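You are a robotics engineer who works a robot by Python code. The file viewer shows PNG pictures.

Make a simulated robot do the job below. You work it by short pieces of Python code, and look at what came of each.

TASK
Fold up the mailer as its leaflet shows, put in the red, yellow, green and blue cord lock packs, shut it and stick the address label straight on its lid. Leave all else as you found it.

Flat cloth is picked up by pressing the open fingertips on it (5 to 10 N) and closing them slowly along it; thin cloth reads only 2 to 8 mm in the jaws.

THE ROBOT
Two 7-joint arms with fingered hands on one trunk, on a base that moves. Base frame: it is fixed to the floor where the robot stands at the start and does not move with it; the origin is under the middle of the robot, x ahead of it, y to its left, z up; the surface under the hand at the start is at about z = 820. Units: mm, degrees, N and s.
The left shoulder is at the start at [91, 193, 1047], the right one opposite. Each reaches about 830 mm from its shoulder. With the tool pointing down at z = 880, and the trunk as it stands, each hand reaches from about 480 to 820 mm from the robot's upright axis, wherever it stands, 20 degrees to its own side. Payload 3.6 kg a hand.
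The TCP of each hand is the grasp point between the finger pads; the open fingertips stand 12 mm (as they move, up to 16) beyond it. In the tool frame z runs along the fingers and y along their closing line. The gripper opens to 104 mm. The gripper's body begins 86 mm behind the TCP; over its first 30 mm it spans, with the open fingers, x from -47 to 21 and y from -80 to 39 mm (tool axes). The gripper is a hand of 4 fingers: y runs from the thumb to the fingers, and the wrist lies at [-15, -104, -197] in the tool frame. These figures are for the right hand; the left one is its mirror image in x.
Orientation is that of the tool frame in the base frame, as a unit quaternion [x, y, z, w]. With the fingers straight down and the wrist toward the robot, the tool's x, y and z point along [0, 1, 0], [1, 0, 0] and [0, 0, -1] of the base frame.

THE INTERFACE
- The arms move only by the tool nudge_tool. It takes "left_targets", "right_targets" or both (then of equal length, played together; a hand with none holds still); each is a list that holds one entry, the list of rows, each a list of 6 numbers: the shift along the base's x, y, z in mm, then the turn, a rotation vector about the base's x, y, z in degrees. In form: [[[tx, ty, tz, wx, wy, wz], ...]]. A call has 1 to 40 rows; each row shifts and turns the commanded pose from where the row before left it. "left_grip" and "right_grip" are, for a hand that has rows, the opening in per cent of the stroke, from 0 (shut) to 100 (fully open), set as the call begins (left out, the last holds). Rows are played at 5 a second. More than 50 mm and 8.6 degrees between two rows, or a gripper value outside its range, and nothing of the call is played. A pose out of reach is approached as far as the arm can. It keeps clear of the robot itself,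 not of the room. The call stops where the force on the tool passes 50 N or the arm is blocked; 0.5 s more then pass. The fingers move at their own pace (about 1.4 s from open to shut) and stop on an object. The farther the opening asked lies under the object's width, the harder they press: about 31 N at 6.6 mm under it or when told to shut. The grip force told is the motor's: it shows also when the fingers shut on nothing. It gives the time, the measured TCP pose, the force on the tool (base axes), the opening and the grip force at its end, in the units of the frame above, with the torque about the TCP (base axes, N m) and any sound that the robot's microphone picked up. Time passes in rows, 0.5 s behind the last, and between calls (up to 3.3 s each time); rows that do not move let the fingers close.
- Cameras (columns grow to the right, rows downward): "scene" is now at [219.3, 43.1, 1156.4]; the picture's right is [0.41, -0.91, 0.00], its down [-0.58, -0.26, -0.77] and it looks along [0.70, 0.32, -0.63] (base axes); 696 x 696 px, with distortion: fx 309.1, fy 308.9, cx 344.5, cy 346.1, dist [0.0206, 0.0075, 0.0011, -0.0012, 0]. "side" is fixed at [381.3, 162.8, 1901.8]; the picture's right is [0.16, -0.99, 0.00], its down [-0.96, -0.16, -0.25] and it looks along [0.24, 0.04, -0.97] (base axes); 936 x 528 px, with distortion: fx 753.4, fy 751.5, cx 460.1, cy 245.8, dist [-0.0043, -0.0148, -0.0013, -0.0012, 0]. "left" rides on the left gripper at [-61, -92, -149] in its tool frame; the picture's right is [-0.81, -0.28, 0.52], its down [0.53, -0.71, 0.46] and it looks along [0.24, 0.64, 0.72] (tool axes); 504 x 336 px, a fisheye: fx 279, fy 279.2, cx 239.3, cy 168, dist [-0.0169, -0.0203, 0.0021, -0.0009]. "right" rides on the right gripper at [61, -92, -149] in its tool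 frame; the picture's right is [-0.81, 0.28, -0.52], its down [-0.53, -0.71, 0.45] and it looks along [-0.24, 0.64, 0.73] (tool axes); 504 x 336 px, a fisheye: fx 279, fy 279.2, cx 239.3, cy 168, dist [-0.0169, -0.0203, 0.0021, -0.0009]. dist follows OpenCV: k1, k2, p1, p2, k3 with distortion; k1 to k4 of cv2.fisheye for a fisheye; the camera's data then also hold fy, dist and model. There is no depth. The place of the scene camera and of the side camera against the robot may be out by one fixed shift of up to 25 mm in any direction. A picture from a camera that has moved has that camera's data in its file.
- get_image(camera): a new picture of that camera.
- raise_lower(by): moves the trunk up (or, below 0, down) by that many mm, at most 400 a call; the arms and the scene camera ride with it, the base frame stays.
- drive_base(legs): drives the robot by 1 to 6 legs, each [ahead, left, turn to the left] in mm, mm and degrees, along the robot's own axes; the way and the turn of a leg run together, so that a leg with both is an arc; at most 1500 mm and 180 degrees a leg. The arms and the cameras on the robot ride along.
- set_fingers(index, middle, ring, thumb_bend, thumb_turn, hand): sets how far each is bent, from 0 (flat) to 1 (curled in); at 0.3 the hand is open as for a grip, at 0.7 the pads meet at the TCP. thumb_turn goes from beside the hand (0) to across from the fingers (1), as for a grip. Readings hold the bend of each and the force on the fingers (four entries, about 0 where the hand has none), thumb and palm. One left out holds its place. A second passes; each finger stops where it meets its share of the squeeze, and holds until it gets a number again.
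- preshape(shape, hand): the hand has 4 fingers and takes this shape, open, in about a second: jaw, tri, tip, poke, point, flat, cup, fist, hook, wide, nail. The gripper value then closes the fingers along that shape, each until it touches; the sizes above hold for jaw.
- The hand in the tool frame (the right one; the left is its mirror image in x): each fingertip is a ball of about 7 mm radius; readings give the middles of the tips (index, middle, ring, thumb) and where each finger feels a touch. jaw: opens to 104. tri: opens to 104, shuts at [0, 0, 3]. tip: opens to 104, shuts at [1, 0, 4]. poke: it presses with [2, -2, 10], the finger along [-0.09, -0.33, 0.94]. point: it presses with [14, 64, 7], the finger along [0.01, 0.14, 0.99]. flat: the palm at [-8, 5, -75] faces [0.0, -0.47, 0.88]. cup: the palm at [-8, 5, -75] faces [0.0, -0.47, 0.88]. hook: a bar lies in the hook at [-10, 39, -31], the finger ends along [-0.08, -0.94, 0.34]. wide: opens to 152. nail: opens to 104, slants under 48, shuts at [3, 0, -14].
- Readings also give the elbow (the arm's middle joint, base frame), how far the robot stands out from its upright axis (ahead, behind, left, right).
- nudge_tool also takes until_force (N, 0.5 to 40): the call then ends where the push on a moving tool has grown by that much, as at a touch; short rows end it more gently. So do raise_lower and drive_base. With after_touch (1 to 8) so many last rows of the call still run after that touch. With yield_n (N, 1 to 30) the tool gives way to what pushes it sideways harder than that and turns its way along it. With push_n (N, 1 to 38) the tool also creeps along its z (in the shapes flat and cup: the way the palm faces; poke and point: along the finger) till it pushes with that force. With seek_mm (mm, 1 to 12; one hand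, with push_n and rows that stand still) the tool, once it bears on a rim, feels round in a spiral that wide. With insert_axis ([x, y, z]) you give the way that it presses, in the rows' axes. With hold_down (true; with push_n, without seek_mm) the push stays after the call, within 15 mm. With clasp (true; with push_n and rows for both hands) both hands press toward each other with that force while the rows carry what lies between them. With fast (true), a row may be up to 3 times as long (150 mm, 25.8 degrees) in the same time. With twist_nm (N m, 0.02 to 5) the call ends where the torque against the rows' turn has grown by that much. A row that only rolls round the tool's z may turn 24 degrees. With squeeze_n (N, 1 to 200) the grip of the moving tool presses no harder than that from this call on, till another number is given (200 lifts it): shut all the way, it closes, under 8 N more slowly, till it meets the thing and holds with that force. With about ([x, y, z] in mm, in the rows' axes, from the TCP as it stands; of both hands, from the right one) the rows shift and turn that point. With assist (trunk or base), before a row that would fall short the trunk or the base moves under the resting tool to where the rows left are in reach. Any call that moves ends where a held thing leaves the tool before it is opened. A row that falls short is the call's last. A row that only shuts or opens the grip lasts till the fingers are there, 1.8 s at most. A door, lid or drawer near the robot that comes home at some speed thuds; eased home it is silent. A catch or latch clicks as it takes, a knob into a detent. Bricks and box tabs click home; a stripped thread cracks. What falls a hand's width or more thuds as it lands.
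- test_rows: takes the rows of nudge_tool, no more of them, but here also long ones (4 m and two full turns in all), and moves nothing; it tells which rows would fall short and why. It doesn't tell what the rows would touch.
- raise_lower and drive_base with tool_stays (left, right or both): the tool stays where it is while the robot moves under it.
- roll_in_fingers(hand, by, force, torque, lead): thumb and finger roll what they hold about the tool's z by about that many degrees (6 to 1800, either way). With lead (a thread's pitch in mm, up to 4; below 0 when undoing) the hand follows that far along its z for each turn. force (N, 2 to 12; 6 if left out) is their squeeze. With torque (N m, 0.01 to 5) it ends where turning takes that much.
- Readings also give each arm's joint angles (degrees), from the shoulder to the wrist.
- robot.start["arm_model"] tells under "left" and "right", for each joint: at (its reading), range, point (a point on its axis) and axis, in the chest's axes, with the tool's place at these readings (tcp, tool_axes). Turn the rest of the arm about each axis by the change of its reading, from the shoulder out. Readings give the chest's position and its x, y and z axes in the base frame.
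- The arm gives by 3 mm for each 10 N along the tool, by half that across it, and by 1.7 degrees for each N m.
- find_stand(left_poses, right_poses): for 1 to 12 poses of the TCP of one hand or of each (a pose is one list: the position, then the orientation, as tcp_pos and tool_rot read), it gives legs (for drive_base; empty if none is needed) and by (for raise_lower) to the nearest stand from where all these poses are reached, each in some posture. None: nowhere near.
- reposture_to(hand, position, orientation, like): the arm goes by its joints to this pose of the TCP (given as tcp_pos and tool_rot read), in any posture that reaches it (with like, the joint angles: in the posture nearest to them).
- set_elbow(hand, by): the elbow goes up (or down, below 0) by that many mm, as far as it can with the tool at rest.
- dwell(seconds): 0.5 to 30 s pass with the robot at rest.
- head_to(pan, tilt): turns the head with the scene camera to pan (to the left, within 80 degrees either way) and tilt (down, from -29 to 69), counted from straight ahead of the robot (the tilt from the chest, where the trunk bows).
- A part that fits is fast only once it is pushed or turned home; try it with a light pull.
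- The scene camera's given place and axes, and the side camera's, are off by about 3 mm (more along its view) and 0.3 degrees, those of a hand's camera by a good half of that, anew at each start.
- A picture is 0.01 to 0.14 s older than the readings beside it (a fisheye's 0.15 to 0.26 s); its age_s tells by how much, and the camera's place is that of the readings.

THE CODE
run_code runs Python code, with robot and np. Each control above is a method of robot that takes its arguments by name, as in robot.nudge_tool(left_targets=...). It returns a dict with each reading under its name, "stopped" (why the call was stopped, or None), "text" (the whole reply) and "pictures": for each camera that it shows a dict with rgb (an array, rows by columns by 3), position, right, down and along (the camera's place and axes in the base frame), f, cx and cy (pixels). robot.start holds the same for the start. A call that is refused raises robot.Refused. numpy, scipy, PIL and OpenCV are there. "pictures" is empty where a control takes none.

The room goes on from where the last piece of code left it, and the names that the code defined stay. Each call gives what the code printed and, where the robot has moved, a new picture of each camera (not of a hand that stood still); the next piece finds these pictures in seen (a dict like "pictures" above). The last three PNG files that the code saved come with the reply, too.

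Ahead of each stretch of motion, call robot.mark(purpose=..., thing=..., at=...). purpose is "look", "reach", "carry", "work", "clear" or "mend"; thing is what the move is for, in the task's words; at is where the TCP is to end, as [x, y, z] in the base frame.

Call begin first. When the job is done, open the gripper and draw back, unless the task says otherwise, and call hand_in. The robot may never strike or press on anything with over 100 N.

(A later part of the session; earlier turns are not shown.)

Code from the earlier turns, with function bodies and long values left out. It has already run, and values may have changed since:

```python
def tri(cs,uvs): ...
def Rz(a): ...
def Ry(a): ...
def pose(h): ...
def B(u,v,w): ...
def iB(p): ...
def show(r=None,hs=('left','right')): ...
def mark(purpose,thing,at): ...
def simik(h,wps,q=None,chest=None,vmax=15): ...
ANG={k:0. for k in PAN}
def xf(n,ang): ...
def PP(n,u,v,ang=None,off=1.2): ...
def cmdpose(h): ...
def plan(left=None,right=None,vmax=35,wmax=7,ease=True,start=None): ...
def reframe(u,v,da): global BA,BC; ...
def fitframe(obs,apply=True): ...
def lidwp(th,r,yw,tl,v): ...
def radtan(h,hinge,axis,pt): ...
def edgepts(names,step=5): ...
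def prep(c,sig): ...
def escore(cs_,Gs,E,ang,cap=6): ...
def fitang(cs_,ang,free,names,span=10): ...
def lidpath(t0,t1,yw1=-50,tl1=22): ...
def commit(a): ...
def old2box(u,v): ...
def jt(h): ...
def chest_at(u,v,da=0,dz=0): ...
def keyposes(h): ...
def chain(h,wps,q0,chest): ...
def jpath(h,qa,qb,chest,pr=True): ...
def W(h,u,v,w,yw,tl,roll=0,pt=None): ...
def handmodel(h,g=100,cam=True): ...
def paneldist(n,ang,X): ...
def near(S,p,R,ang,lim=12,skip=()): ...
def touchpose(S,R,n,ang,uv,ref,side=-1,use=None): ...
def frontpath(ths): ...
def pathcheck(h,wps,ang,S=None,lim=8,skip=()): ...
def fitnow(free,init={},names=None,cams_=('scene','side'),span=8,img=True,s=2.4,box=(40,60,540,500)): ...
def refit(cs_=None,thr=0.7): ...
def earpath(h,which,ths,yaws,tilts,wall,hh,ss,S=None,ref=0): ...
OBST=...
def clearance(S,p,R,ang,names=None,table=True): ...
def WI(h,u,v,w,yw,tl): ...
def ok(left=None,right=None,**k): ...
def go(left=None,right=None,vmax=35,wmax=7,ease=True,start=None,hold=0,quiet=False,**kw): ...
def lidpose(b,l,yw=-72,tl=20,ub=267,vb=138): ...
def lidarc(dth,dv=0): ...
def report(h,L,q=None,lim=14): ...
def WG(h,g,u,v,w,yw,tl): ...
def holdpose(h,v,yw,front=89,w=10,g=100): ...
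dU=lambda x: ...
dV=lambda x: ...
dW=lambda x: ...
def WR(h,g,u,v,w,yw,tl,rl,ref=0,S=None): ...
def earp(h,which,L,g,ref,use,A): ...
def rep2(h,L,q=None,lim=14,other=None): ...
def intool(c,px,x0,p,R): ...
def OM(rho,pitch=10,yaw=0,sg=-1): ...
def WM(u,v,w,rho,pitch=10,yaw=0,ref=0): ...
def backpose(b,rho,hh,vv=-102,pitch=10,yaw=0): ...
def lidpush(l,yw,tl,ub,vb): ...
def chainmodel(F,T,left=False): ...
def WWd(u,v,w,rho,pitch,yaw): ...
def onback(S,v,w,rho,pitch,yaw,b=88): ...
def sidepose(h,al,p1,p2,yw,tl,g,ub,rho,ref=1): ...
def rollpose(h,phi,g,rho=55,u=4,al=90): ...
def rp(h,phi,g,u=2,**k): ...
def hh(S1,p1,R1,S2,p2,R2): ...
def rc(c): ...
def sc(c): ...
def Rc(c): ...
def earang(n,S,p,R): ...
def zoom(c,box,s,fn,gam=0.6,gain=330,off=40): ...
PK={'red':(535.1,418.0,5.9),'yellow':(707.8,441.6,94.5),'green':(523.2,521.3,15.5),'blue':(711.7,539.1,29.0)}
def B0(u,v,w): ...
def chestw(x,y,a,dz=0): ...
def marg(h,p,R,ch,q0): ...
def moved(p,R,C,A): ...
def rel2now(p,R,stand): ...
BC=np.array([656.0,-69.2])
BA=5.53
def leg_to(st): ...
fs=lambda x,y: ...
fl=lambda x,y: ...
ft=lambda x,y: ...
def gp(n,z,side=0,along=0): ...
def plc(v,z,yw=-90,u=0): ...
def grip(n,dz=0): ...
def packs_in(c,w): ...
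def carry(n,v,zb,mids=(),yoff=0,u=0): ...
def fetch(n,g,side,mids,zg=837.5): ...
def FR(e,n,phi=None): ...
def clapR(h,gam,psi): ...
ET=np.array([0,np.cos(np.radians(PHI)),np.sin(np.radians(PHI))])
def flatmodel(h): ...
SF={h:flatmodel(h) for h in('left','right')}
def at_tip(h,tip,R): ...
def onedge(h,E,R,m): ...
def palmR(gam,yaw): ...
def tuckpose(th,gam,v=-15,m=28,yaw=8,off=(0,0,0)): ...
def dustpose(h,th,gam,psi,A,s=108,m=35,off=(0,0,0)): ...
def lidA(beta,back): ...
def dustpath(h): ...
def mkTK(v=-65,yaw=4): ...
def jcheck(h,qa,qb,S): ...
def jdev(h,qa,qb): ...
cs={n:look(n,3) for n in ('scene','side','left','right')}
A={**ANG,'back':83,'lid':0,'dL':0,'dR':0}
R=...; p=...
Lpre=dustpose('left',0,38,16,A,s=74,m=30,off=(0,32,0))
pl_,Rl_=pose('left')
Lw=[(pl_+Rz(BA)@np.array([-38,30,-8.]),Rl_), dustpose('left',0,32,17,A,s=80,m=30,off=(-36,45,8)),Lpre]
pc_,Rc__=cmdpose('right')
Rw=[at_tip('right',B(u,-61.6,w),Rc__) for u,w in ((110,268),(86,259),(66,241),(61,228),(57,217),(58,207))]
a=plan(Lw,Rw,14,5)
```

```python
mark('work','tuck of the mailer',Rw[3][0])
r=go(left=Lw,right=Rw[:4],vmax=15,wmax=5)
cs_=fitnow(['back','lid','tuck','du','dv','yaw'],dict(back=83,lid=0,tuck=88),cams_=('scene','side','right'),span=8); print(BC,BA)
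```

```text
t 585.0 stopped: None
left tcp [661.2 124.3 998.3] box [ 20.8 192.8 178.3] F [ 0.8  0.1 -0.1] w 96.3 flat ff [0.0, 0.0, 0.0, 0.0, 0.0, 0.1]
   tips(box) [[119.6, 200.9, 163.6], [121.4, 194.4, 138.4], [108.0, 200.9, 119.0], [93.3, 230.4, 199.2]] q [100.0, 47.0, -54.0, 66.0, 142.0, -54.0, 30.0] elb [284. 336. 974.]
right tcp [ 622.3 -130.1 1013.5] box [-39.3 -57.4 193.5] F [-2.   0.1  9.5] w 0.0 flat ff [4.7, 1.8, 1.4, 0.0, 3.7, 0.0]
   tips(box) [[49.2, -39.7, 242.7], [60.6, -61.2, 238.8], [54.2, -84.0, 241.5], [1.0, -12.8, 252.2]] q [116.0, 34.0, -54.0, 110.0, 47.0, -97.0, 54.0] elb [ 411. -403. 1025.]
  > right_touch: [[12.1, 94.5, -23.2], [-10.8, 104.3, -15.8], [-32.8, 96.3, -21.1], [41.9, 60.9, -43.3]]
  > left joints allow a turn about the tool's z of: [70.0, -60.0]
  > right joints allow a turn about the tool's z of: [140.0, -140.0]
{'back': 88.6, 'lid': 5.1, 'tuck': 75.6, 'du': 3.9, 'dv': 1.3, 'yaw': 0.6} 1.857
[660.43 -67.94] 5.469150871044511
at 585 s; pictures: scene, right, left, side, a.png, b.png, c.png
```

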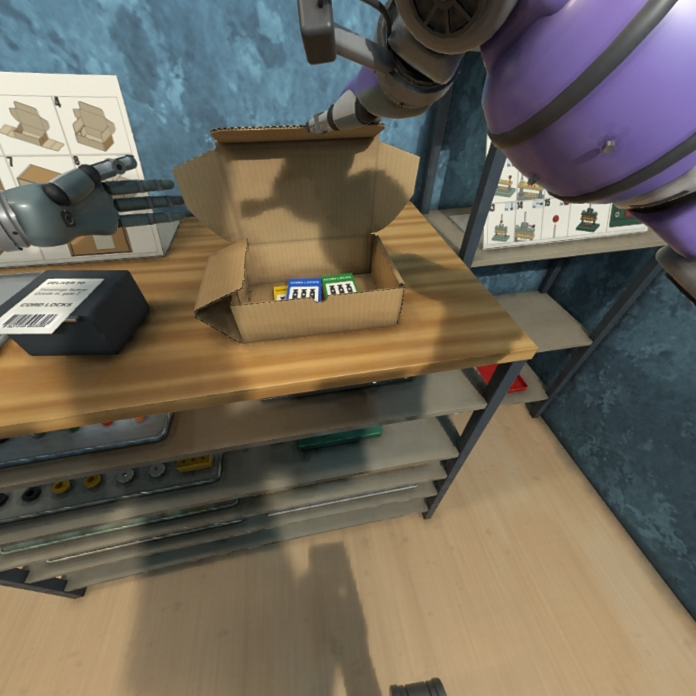

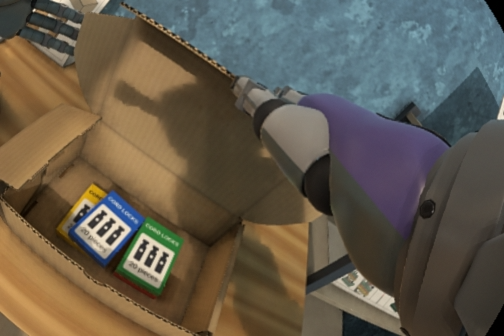

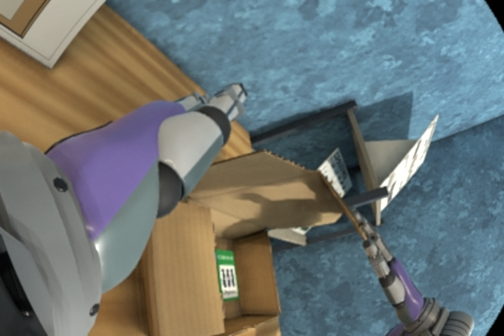

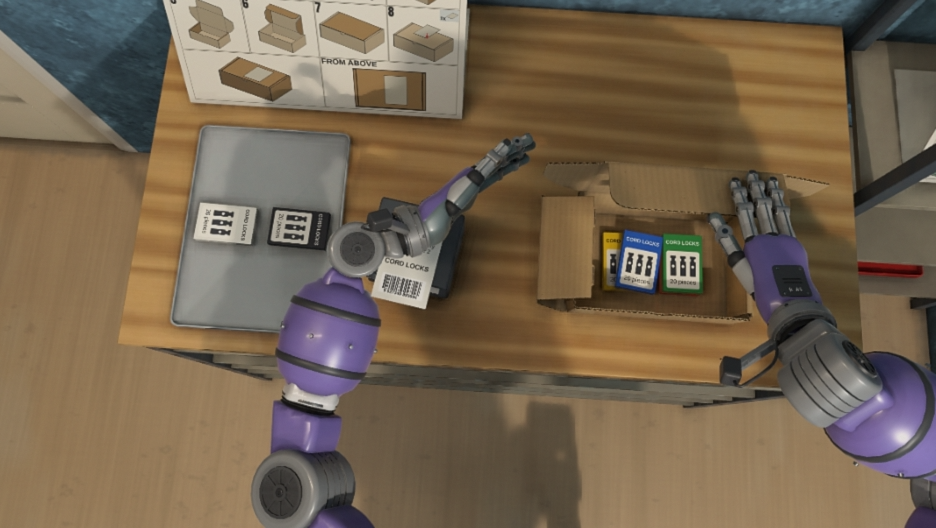

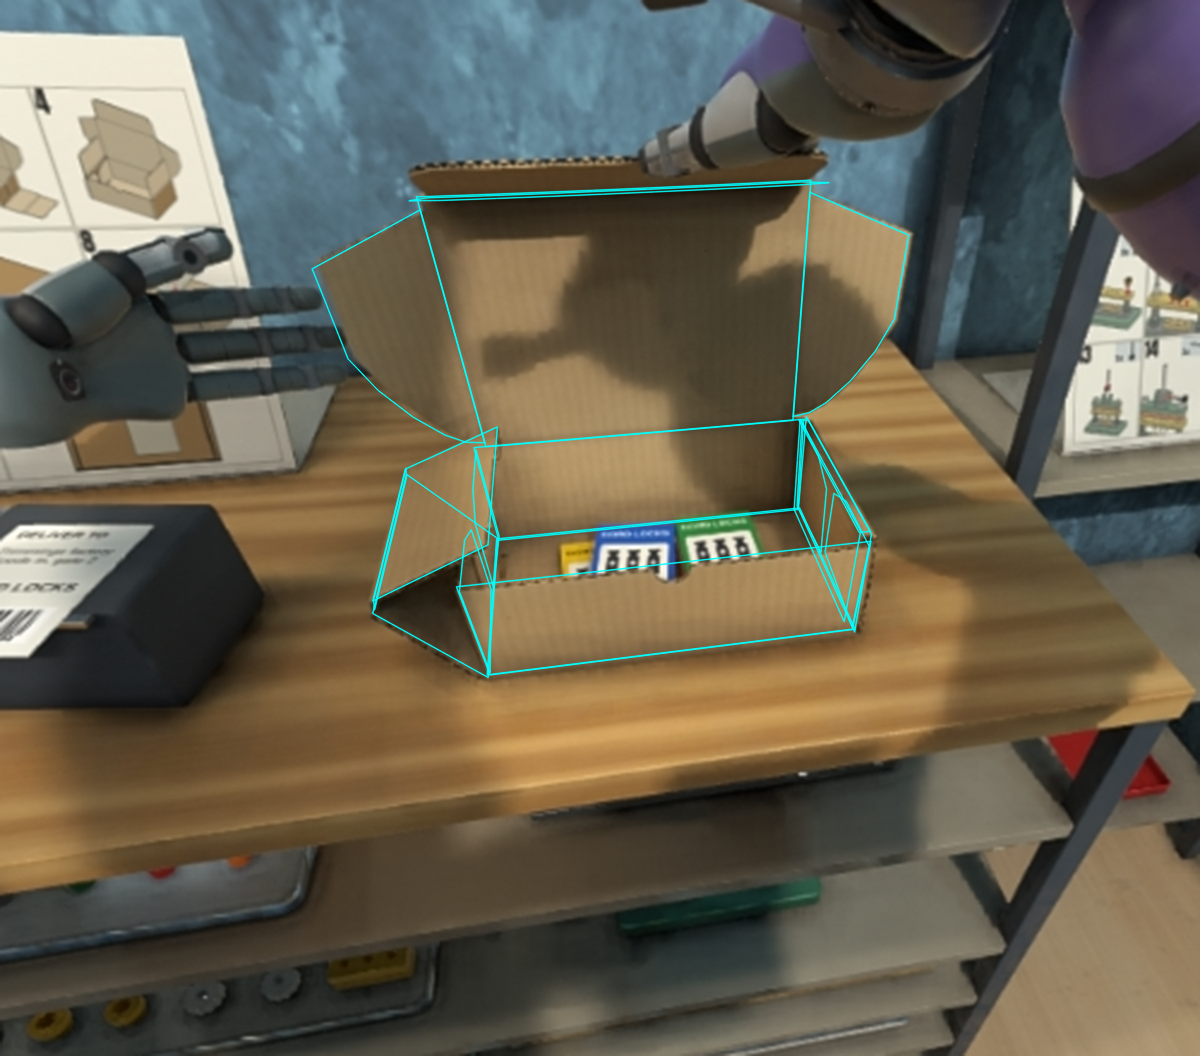

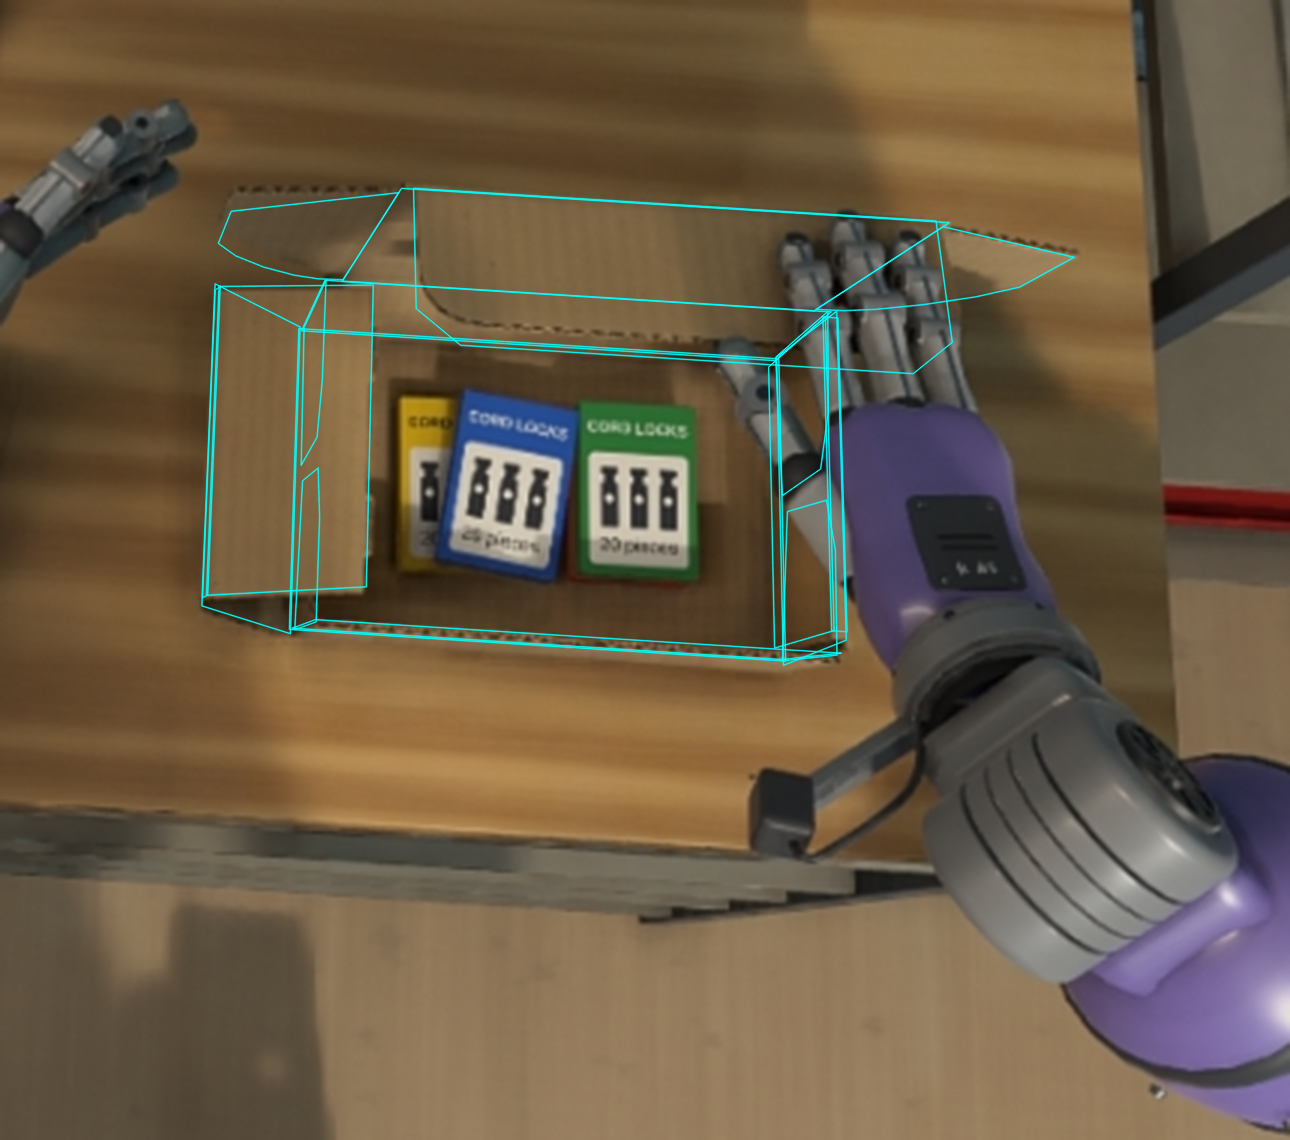

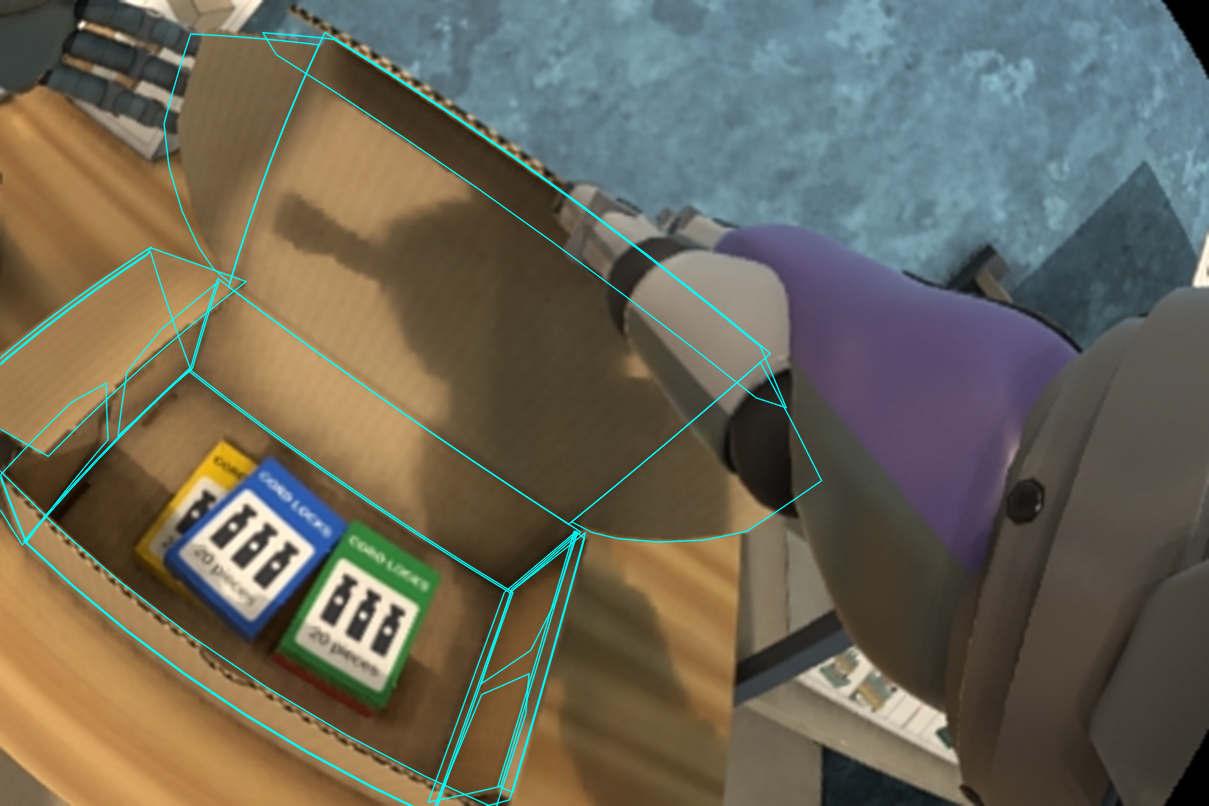

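```python
BC=np.array([656.68,-69.61]); BA=4.82
cs_=fitnow(['back','lid','tuck','dL','dR'],dict(back=86,lid=4,tuck=63,dL=0,dR=0),cams_=('scene','side','right'),span=5)
H=iB(PP('tuck',300,-60)); print('hinge',H.round(1),'edge',iB(PP('tuck',370,-60)).round(1))
print(iB(tri([(cs_[0],(222+0,128)),(cs_[1],(620,204))])) if False else '')
p,R=pose('right'); pc_,Rc__=cmdpose('right')
def rollT(a,du,dw):
    Q=Rz(BA)@Ry(-a)@Rz(BA).T; h0=B(*H)
    return h0+Q@(pc_-h0)+Rz(BA)@np.array([du,0,dw]),Q@Rc__
for a in (15,30,45):
    w_=rollT(a,8,3); print(a,iB(w_[0]).round(),iB(w_[0]+w_[1]@SF['right'][1,:3]).round(),(Rz(BA).T@w_[1]@ET).round(2),simik('right',[w_]))
```

```text
{'back': 86.5, 'lid': 7.7, 'tuck': 64.9, 'dL': -3.0, 'dR': -2.5} 1.886
hinge [ 69.8 -60.  224.7] edge [  4.4 -60.  249.7]

15 [-18. -57. 167.] [ 68. -62. 231.] [ 1.    0.07 -0.03] (array([116.,  41., -67., 117.,  32., -83.,  65.]), np.float64(0.0), array([ 391., -433., 1025.]))
30 [  1. -57. 144.] [ 68. -62. 229.] [0.97 0.07 0.23] (array([106.,  42., -69., 120.,   7., -75.,  71.]), np.float64(0.0), array([ 378., -440.,  980.]))
45 [ 25. -57. 127.] [ 68. -62. 226.] [0.88 0.07 0.47] (array([ 93.,  40., -67., 115., -21., -65.,  77.]), np.float64(0.0), array([ 360., -433.,  926.]))
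at 585 s; pictures: a.png, b.png, c.png
```

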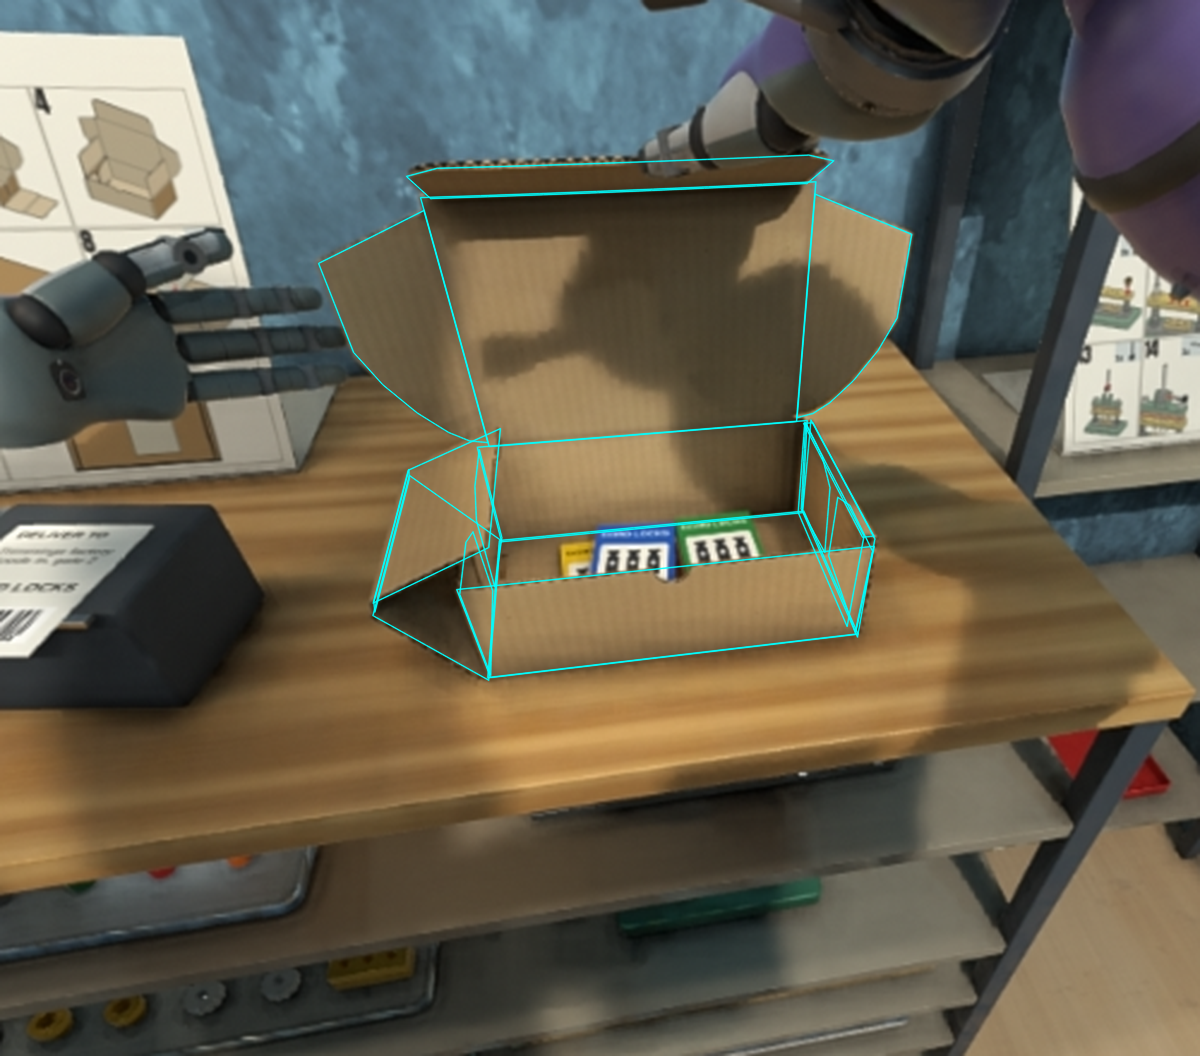

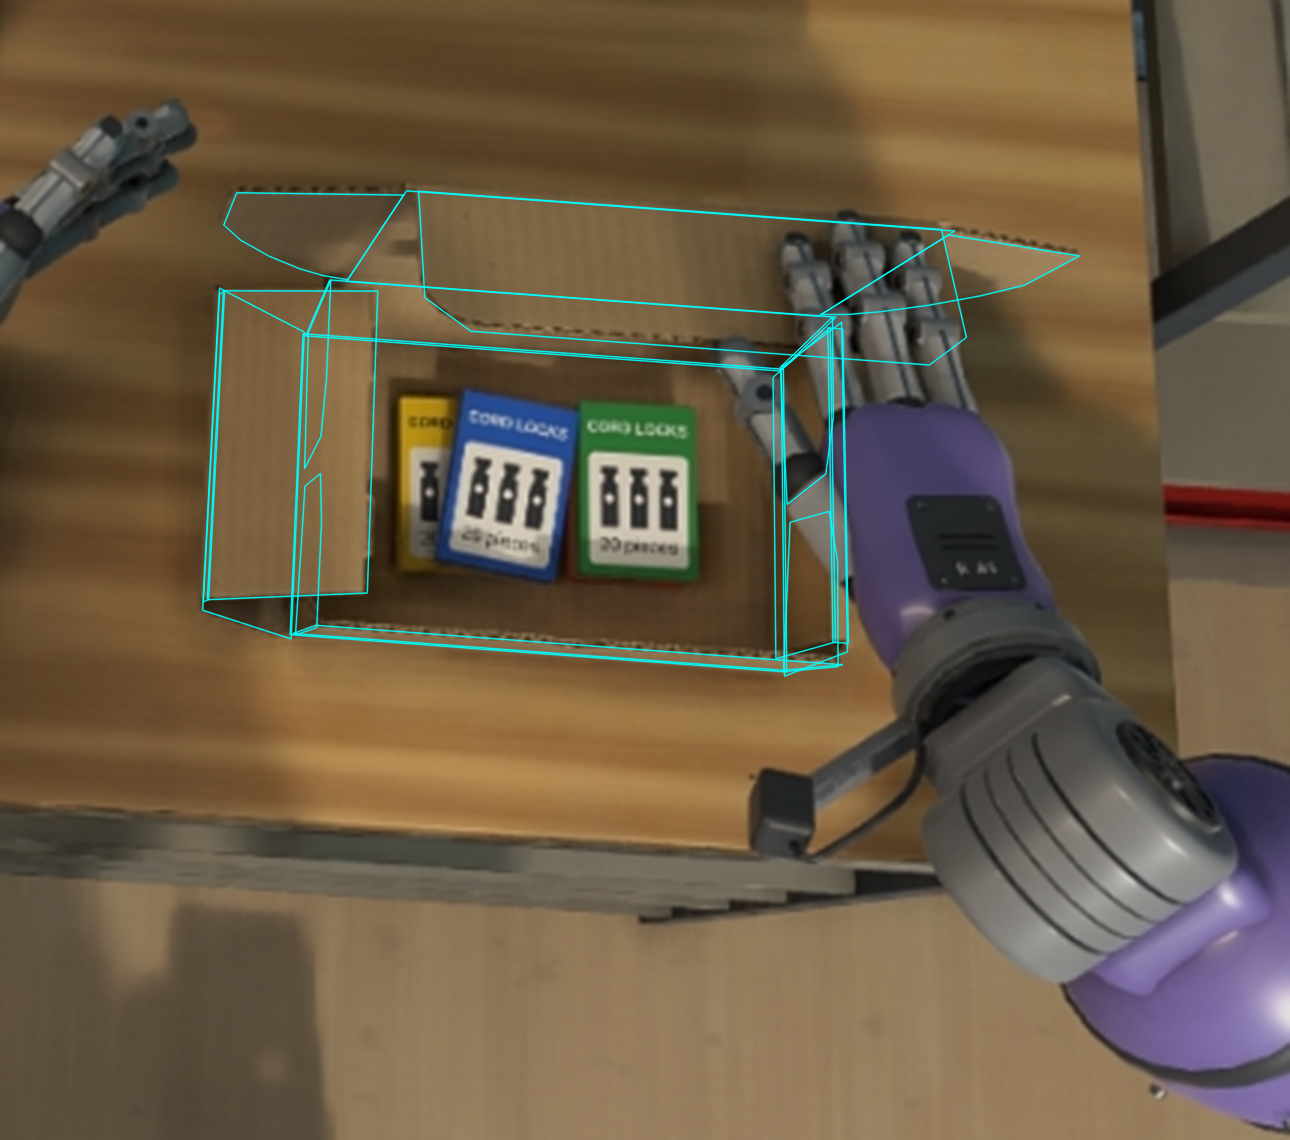

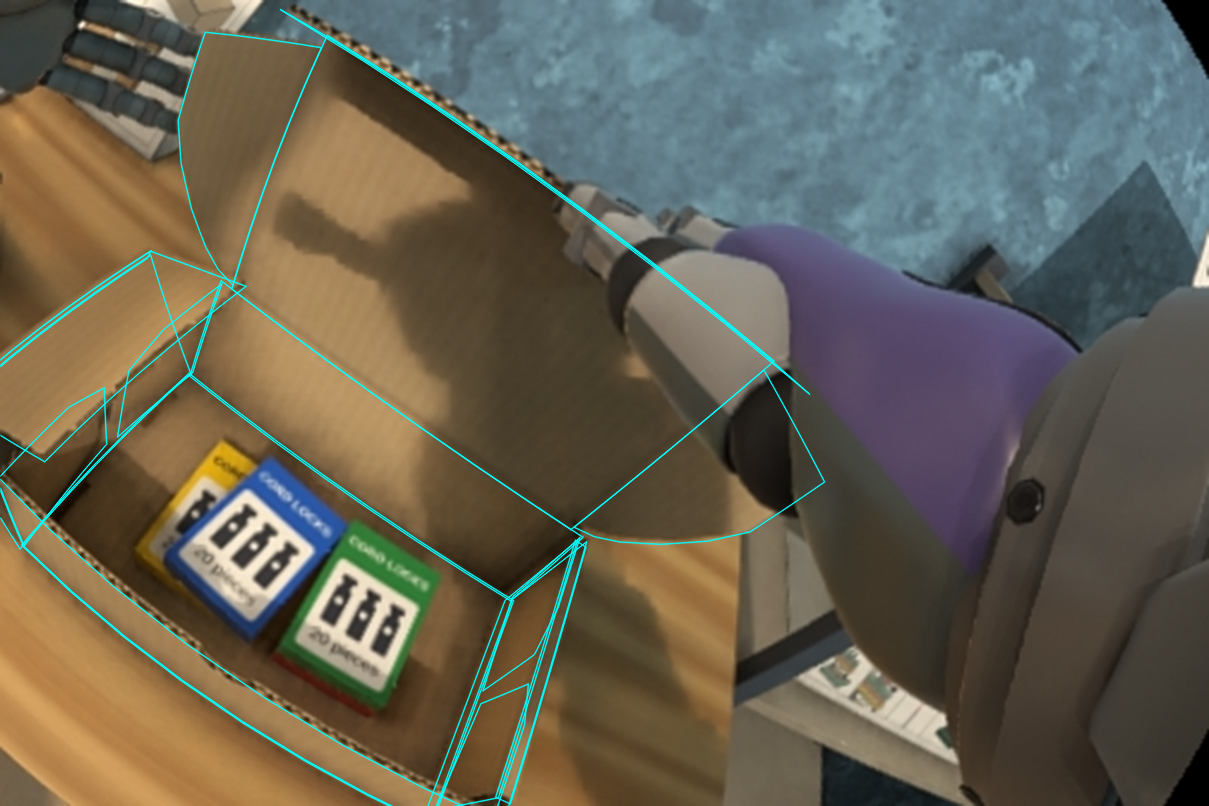

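```python
reframe(2.5,1,0.5); H=H-np.array([1,1,0])
Rw=[rollT(14,2,1),rollT(28,5,1.5),rollT(42,7,1.5)]
print(near(SF['right'],*Rw[-1],{**ANG,'tuck':111,'lid':3},40))
mark('work','tuck of the mailer',Rw[-1][0])
r=go(right=Rw,vmax=14,wmax=4.5)
cs_=fitnow(['back','lid','tuck'],dict(back=87,lid=3,tuck=108),cams_=('scene','side','right'),span=8); print(BC,BA)
```

```text
{'lid': (10, 1), 'tuck': (-8, 13), 'dR': (28, 2)}
t 587.8 stopped: None
right tcp [ 679.6 -125.3  949.6] box [ 15.1 -58.6 129.6] F [-1.4 -0.6  8.2] w 96.0 flat ff [6.5, 1.0, 1.6, 0.0, 1.6, 0.0]
   tips(box) [[50.3, -42.3, 222.0], [61.5, -63.3, 226.6], [53.9, -85.3, 224.0], [8.3, -16.5, 201.6]] q [93.0, 41.0, -66.0, 118.0, -16.0, -67.0, 75.0] elb [ 363. -436.  926.]
  > right_touch: [[12.2, 94.0, -21.4], [-10.0, 101.9, -15.0], [-33.1, 93.3, -19.7], [38.4, 61.3, -42.6]]
  > right joints allow a turn about the tool's z of: [130.0, -90.0]
{'back': 88.5, 'lid': 1.5, 'tuck': 107.7} 1.541
[659.09 -68.4 ] 5.32
at 588 s; pictures: scene, right, side, a.png, b.png, c.png
```

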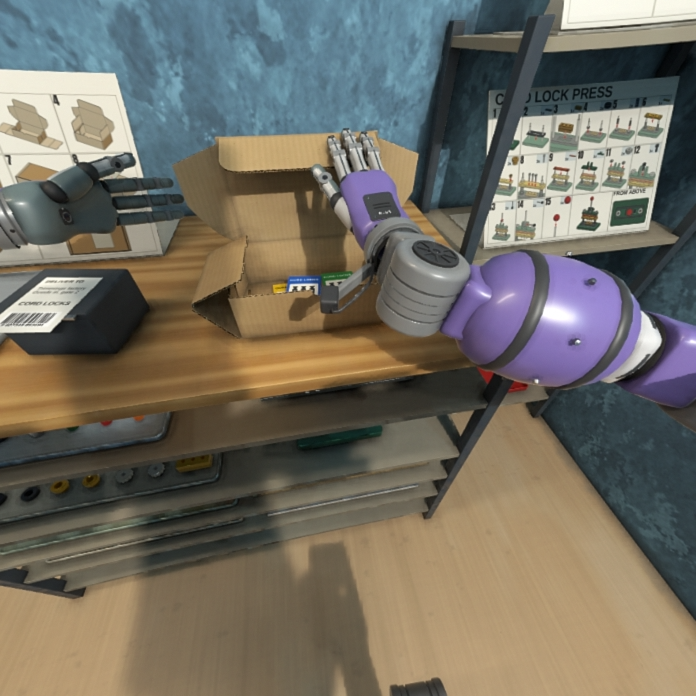

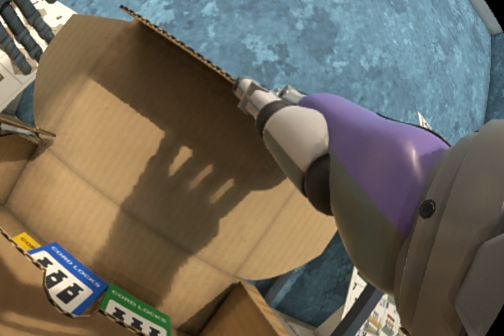

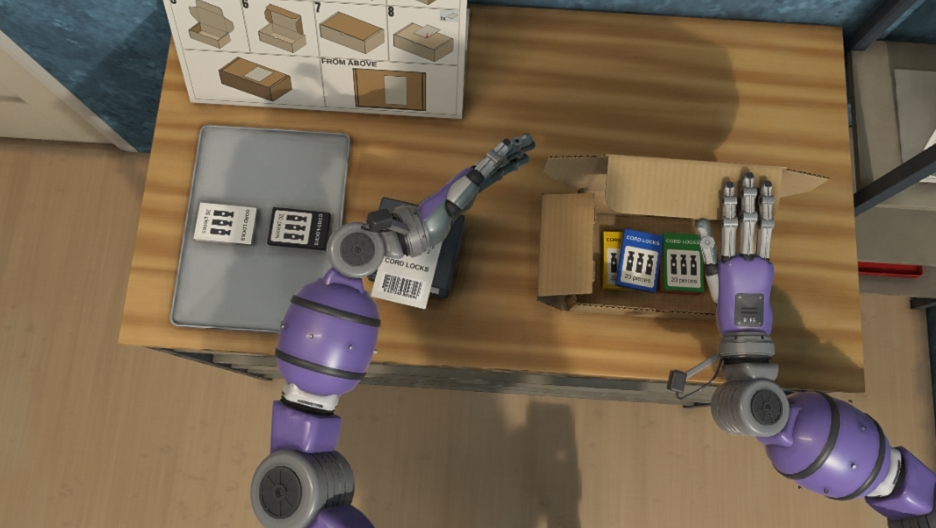

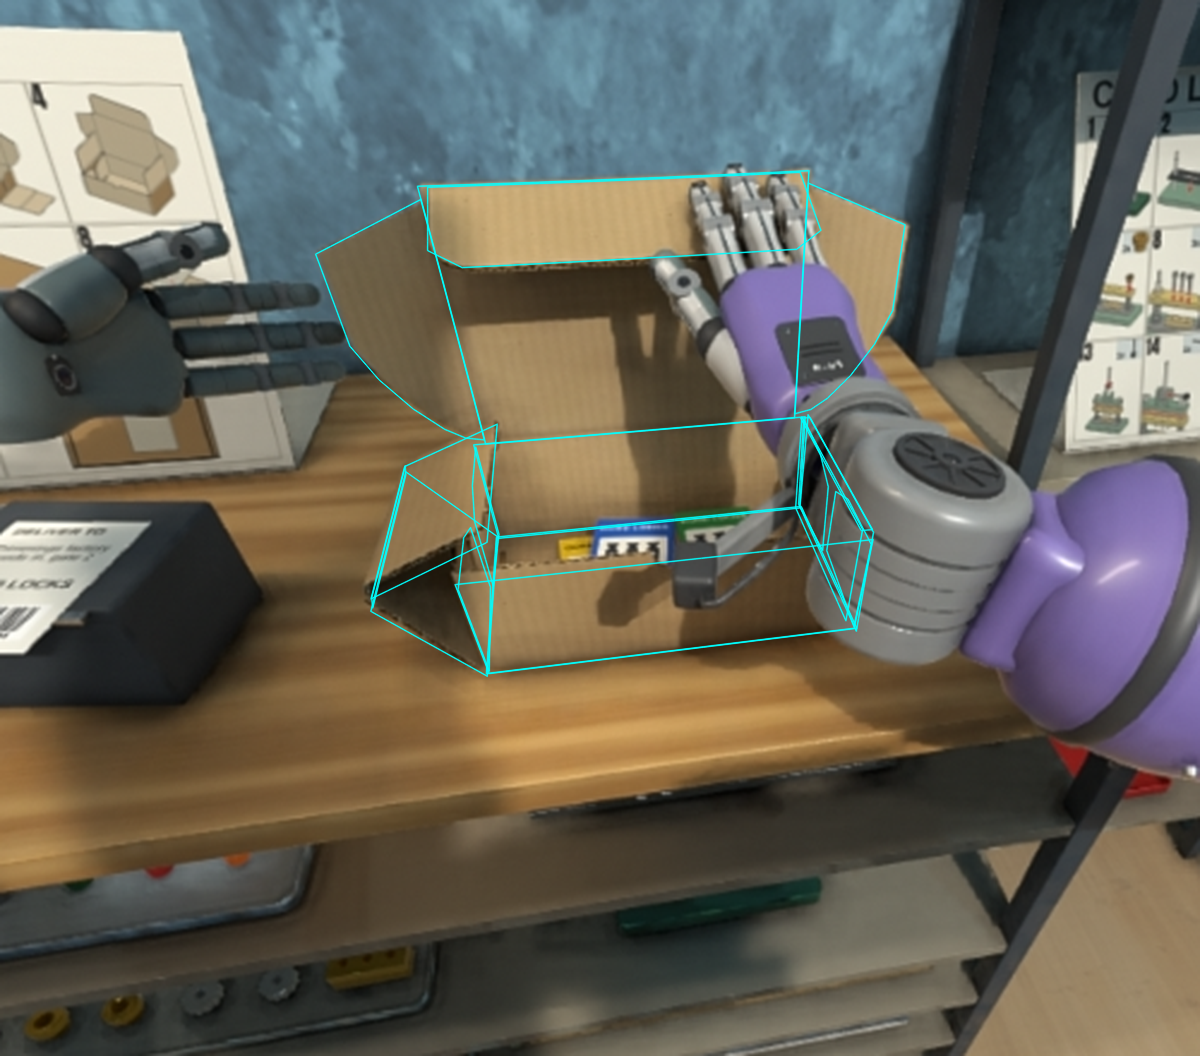

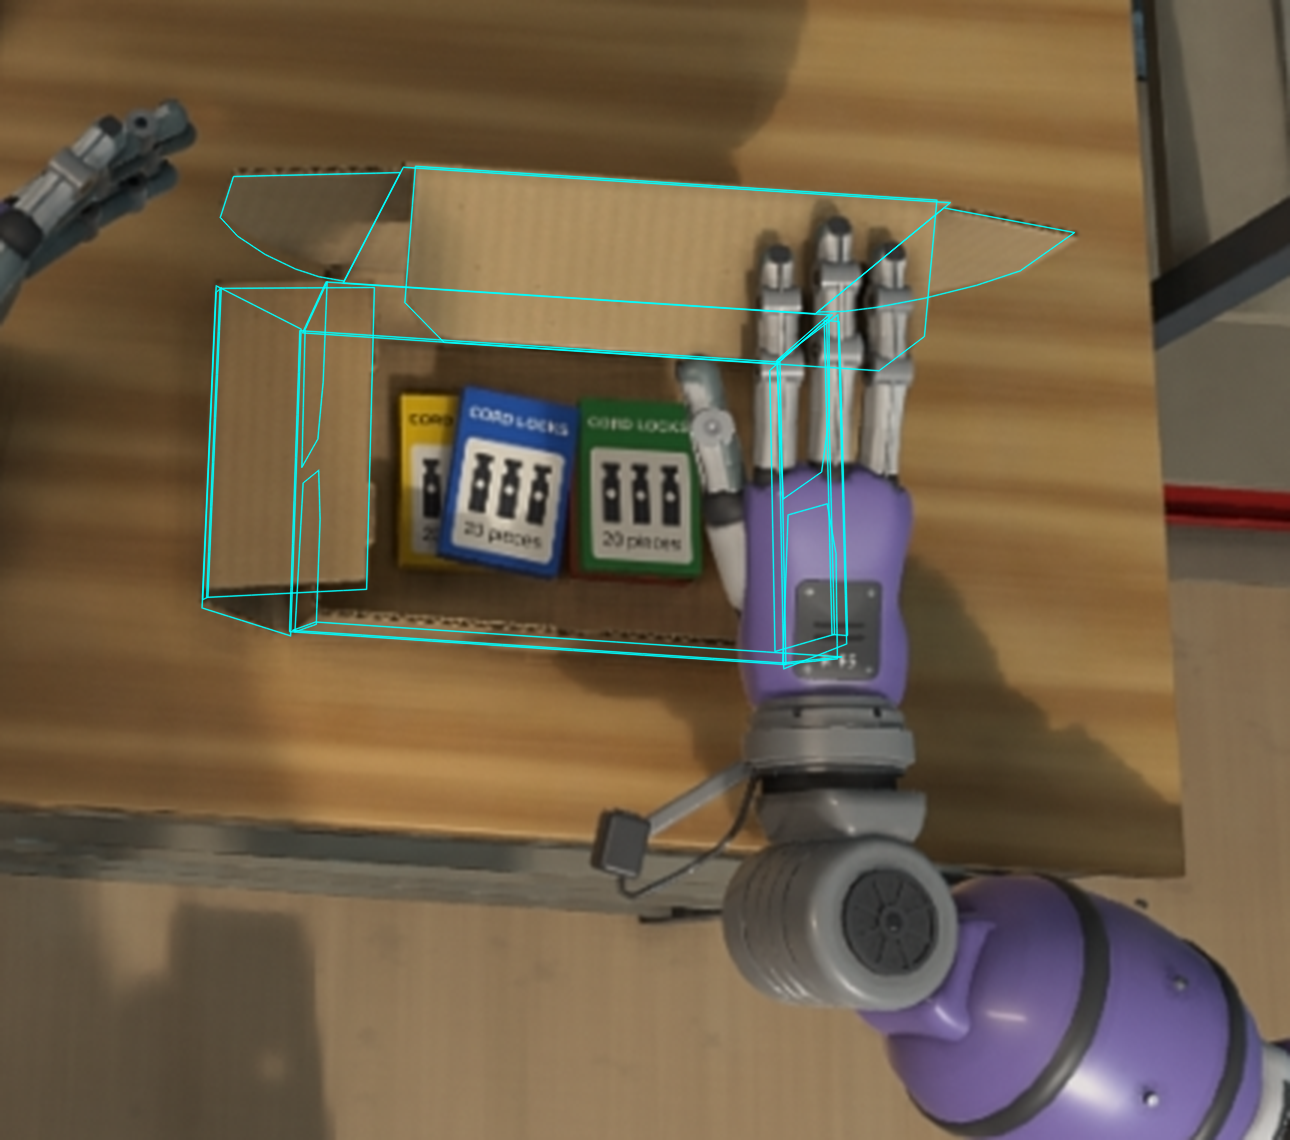

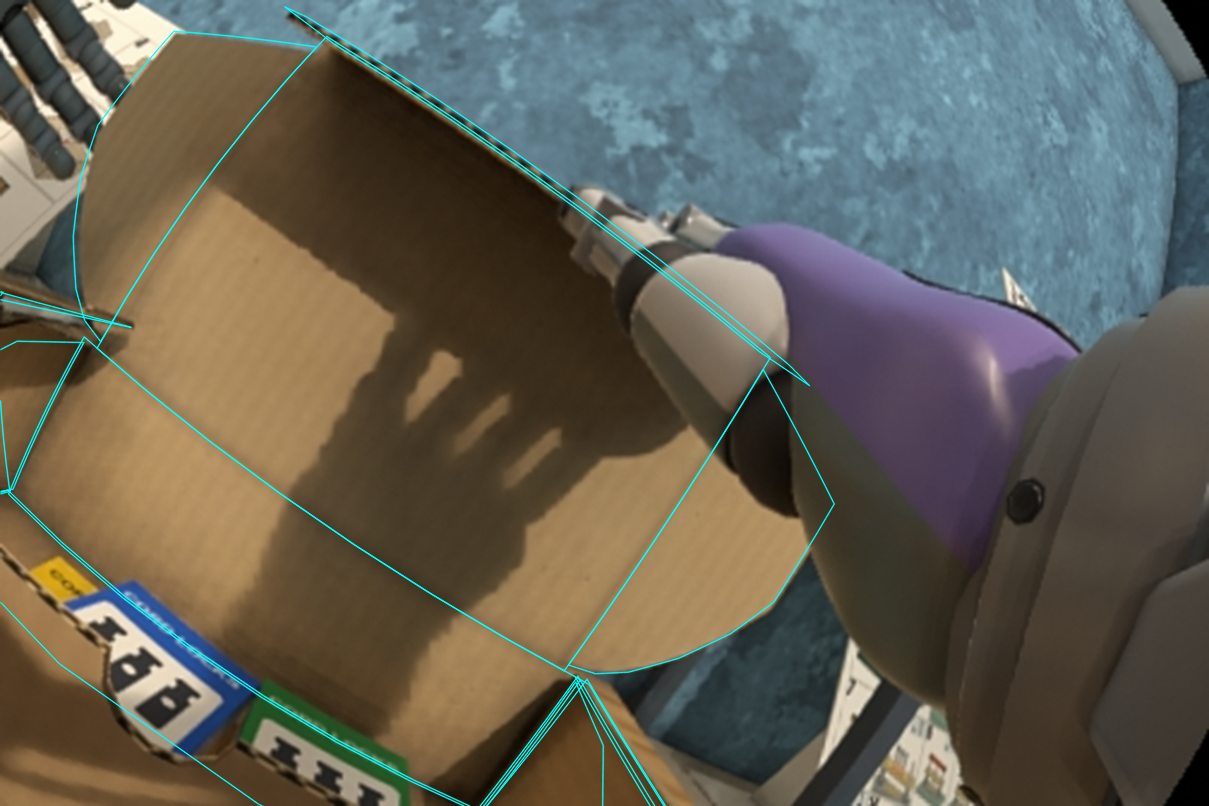

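```python
A={**ANG,'back':86,'lid':5.5,'dL':0,'dR':0}
pc_,Rc__=cmdpose('right')
Rw=[(pc_+Rz(BA)@np.array([-8,0,0.]),Rc__)]
Lw=[dustpose('left',0,38,14,A,s=76,m=30,off=(4,5,0))]
mark('reach','left dust flap of the mailer',Lw[-1][0])
r=go(left=Lw,right=Rw,vmax=14,wmax=4.5)
Lw=[dustpose('left',t,g,14,A,s=76,m=30) for t,g in((0,38),(15,34),(34,28))]
print([iB(p+R@SF['left'][1,:3]).round() for p,R in Lw])
mark('work','left dust flap of the mailer',Lw[-1][0])
r=go(left=Lw,vmax=8,wmax=3); show(hs=['right'])
cs_=fitnow(['back','lid','tuck','dL','du','dv','yaw'],dict(back=87,lid=5,tuck=106,dL=22),cams_=('scene','side','right'),span=10); print(BC,BA)
```

```text
t 588.9 stopped: None
left tcp [ 653.1   98.6 1003.3] box [  9.5 166.8 183.3] F [ 0.1  1.  -0.3] w 96.3 flat ff [0.1, 0.1, 0.1, 0.0, 0.0, 0.0]
   tips(box) [[108.7, 174.8, 171.0], [111.0, 168.3, 145.8], [98.2, 174.7, 126.1], [81.5, 204.4, 205.9]] q [99.0, 48.0, -54.0, 74.0, 140.0, -47.0, 33.0] elb [278. 341. 968.]
right tcp [ 672.4 -125.6  949. ] box [  8.  -58.2 129. ] F [-0.9 -0.4  7.7] w 0.0 flat ff [5.4, 0.8, 1.0, 0.0, 0.1, 0.1]
   tips(box) [[44.7, -40.9, 219.1], [54.8, -62.5, 225.9], [47.6, -85.1, 222.4], [1.2, -16.4, 201.2]] q [93.0, 41.0, -66.0, 119.0, -16.0, -68.0, 74.0] elb [ 361. -440.  924.]
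  > right_touch: [[11.9, 93.2, -19.2], [-9.8, 103.2, -13.1], [-31.2, 93.8, -17.7], -]
  > left joints allow a turn about the tool's z of: [80.0, -70.0]
  > right joints allow a turn about the tool's z of: [130.0, -90.0]
[array([107., 163., 145.]), array([ 91., 163., 144.]), array([ 72., 157., 144.])]
t 591.2 stopped: None
left tcp [ 619.6   67.1 1000.8] box [-26.8 138.6 180.8] F [-0.4  3.1 -1.1] w 96.3 flat ff [0.0, 1.1, 2.1, 0.0, 0.0, 0.0]
   tips(box) [[69.6, 164.3, 170.6], [73.3, 159.2, 145.8], [59.6, 164.7, 125.5], [37.4, 186.9, 206.4]] q [101.0, 60.0, -66.0, 100.0, 128.0, -21.0, 52.0] elb [238. 381. 990.]
  > left_touch: [-, [12.2, 87.8, -27.1], [30.9, 96.0, -19.6], -]
  > right_touch: [[10.8, 93.0, -20.1], -, -, -]
  > left joints allow a turn about the tool's z of: [120.0, -120.0]
t 591.2 stopped: None
right tcp [ 672.8 -126.5  946. ] box [  8.3 -59.1 126. ] F [-1.4 -2.4  4.3] w 96.0 flat ff [4.6, 0.3, 0.1, 0.0, 0.1, 0.1]
   tips(box) [[44.7, -43.4, 218.0], [55.9, -63.8, 224.4], [49.2, -87.6, 219.5], [1.8, -15.5, 198.1]] q [92.0, 41.0, -66.0, 119.0, -17.0, -69.0, 75.0] elb [ 361. -436.  925.]
  > left_touch: [-, [12.2, 87.8, -27.1], [30.9, 96.0, -19.6], -]
  > right_touch: [[10.8, 93.0, -20.1], -, -, -]
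  > left joints allow a turn about the tool's z of: [120.0, -120.0]
{'back': 87.9, 'lid': 3.2, 'tuck': 112.5, 'dL': 2.7, 'du': -4.6, 'dv': -9.5, 'yaw': 4.2} 1.588
[655.36 -78.27] 9.526865853401613
at 591 s; pictures: scene, right, left, side, a.png, b.png, c.png
```

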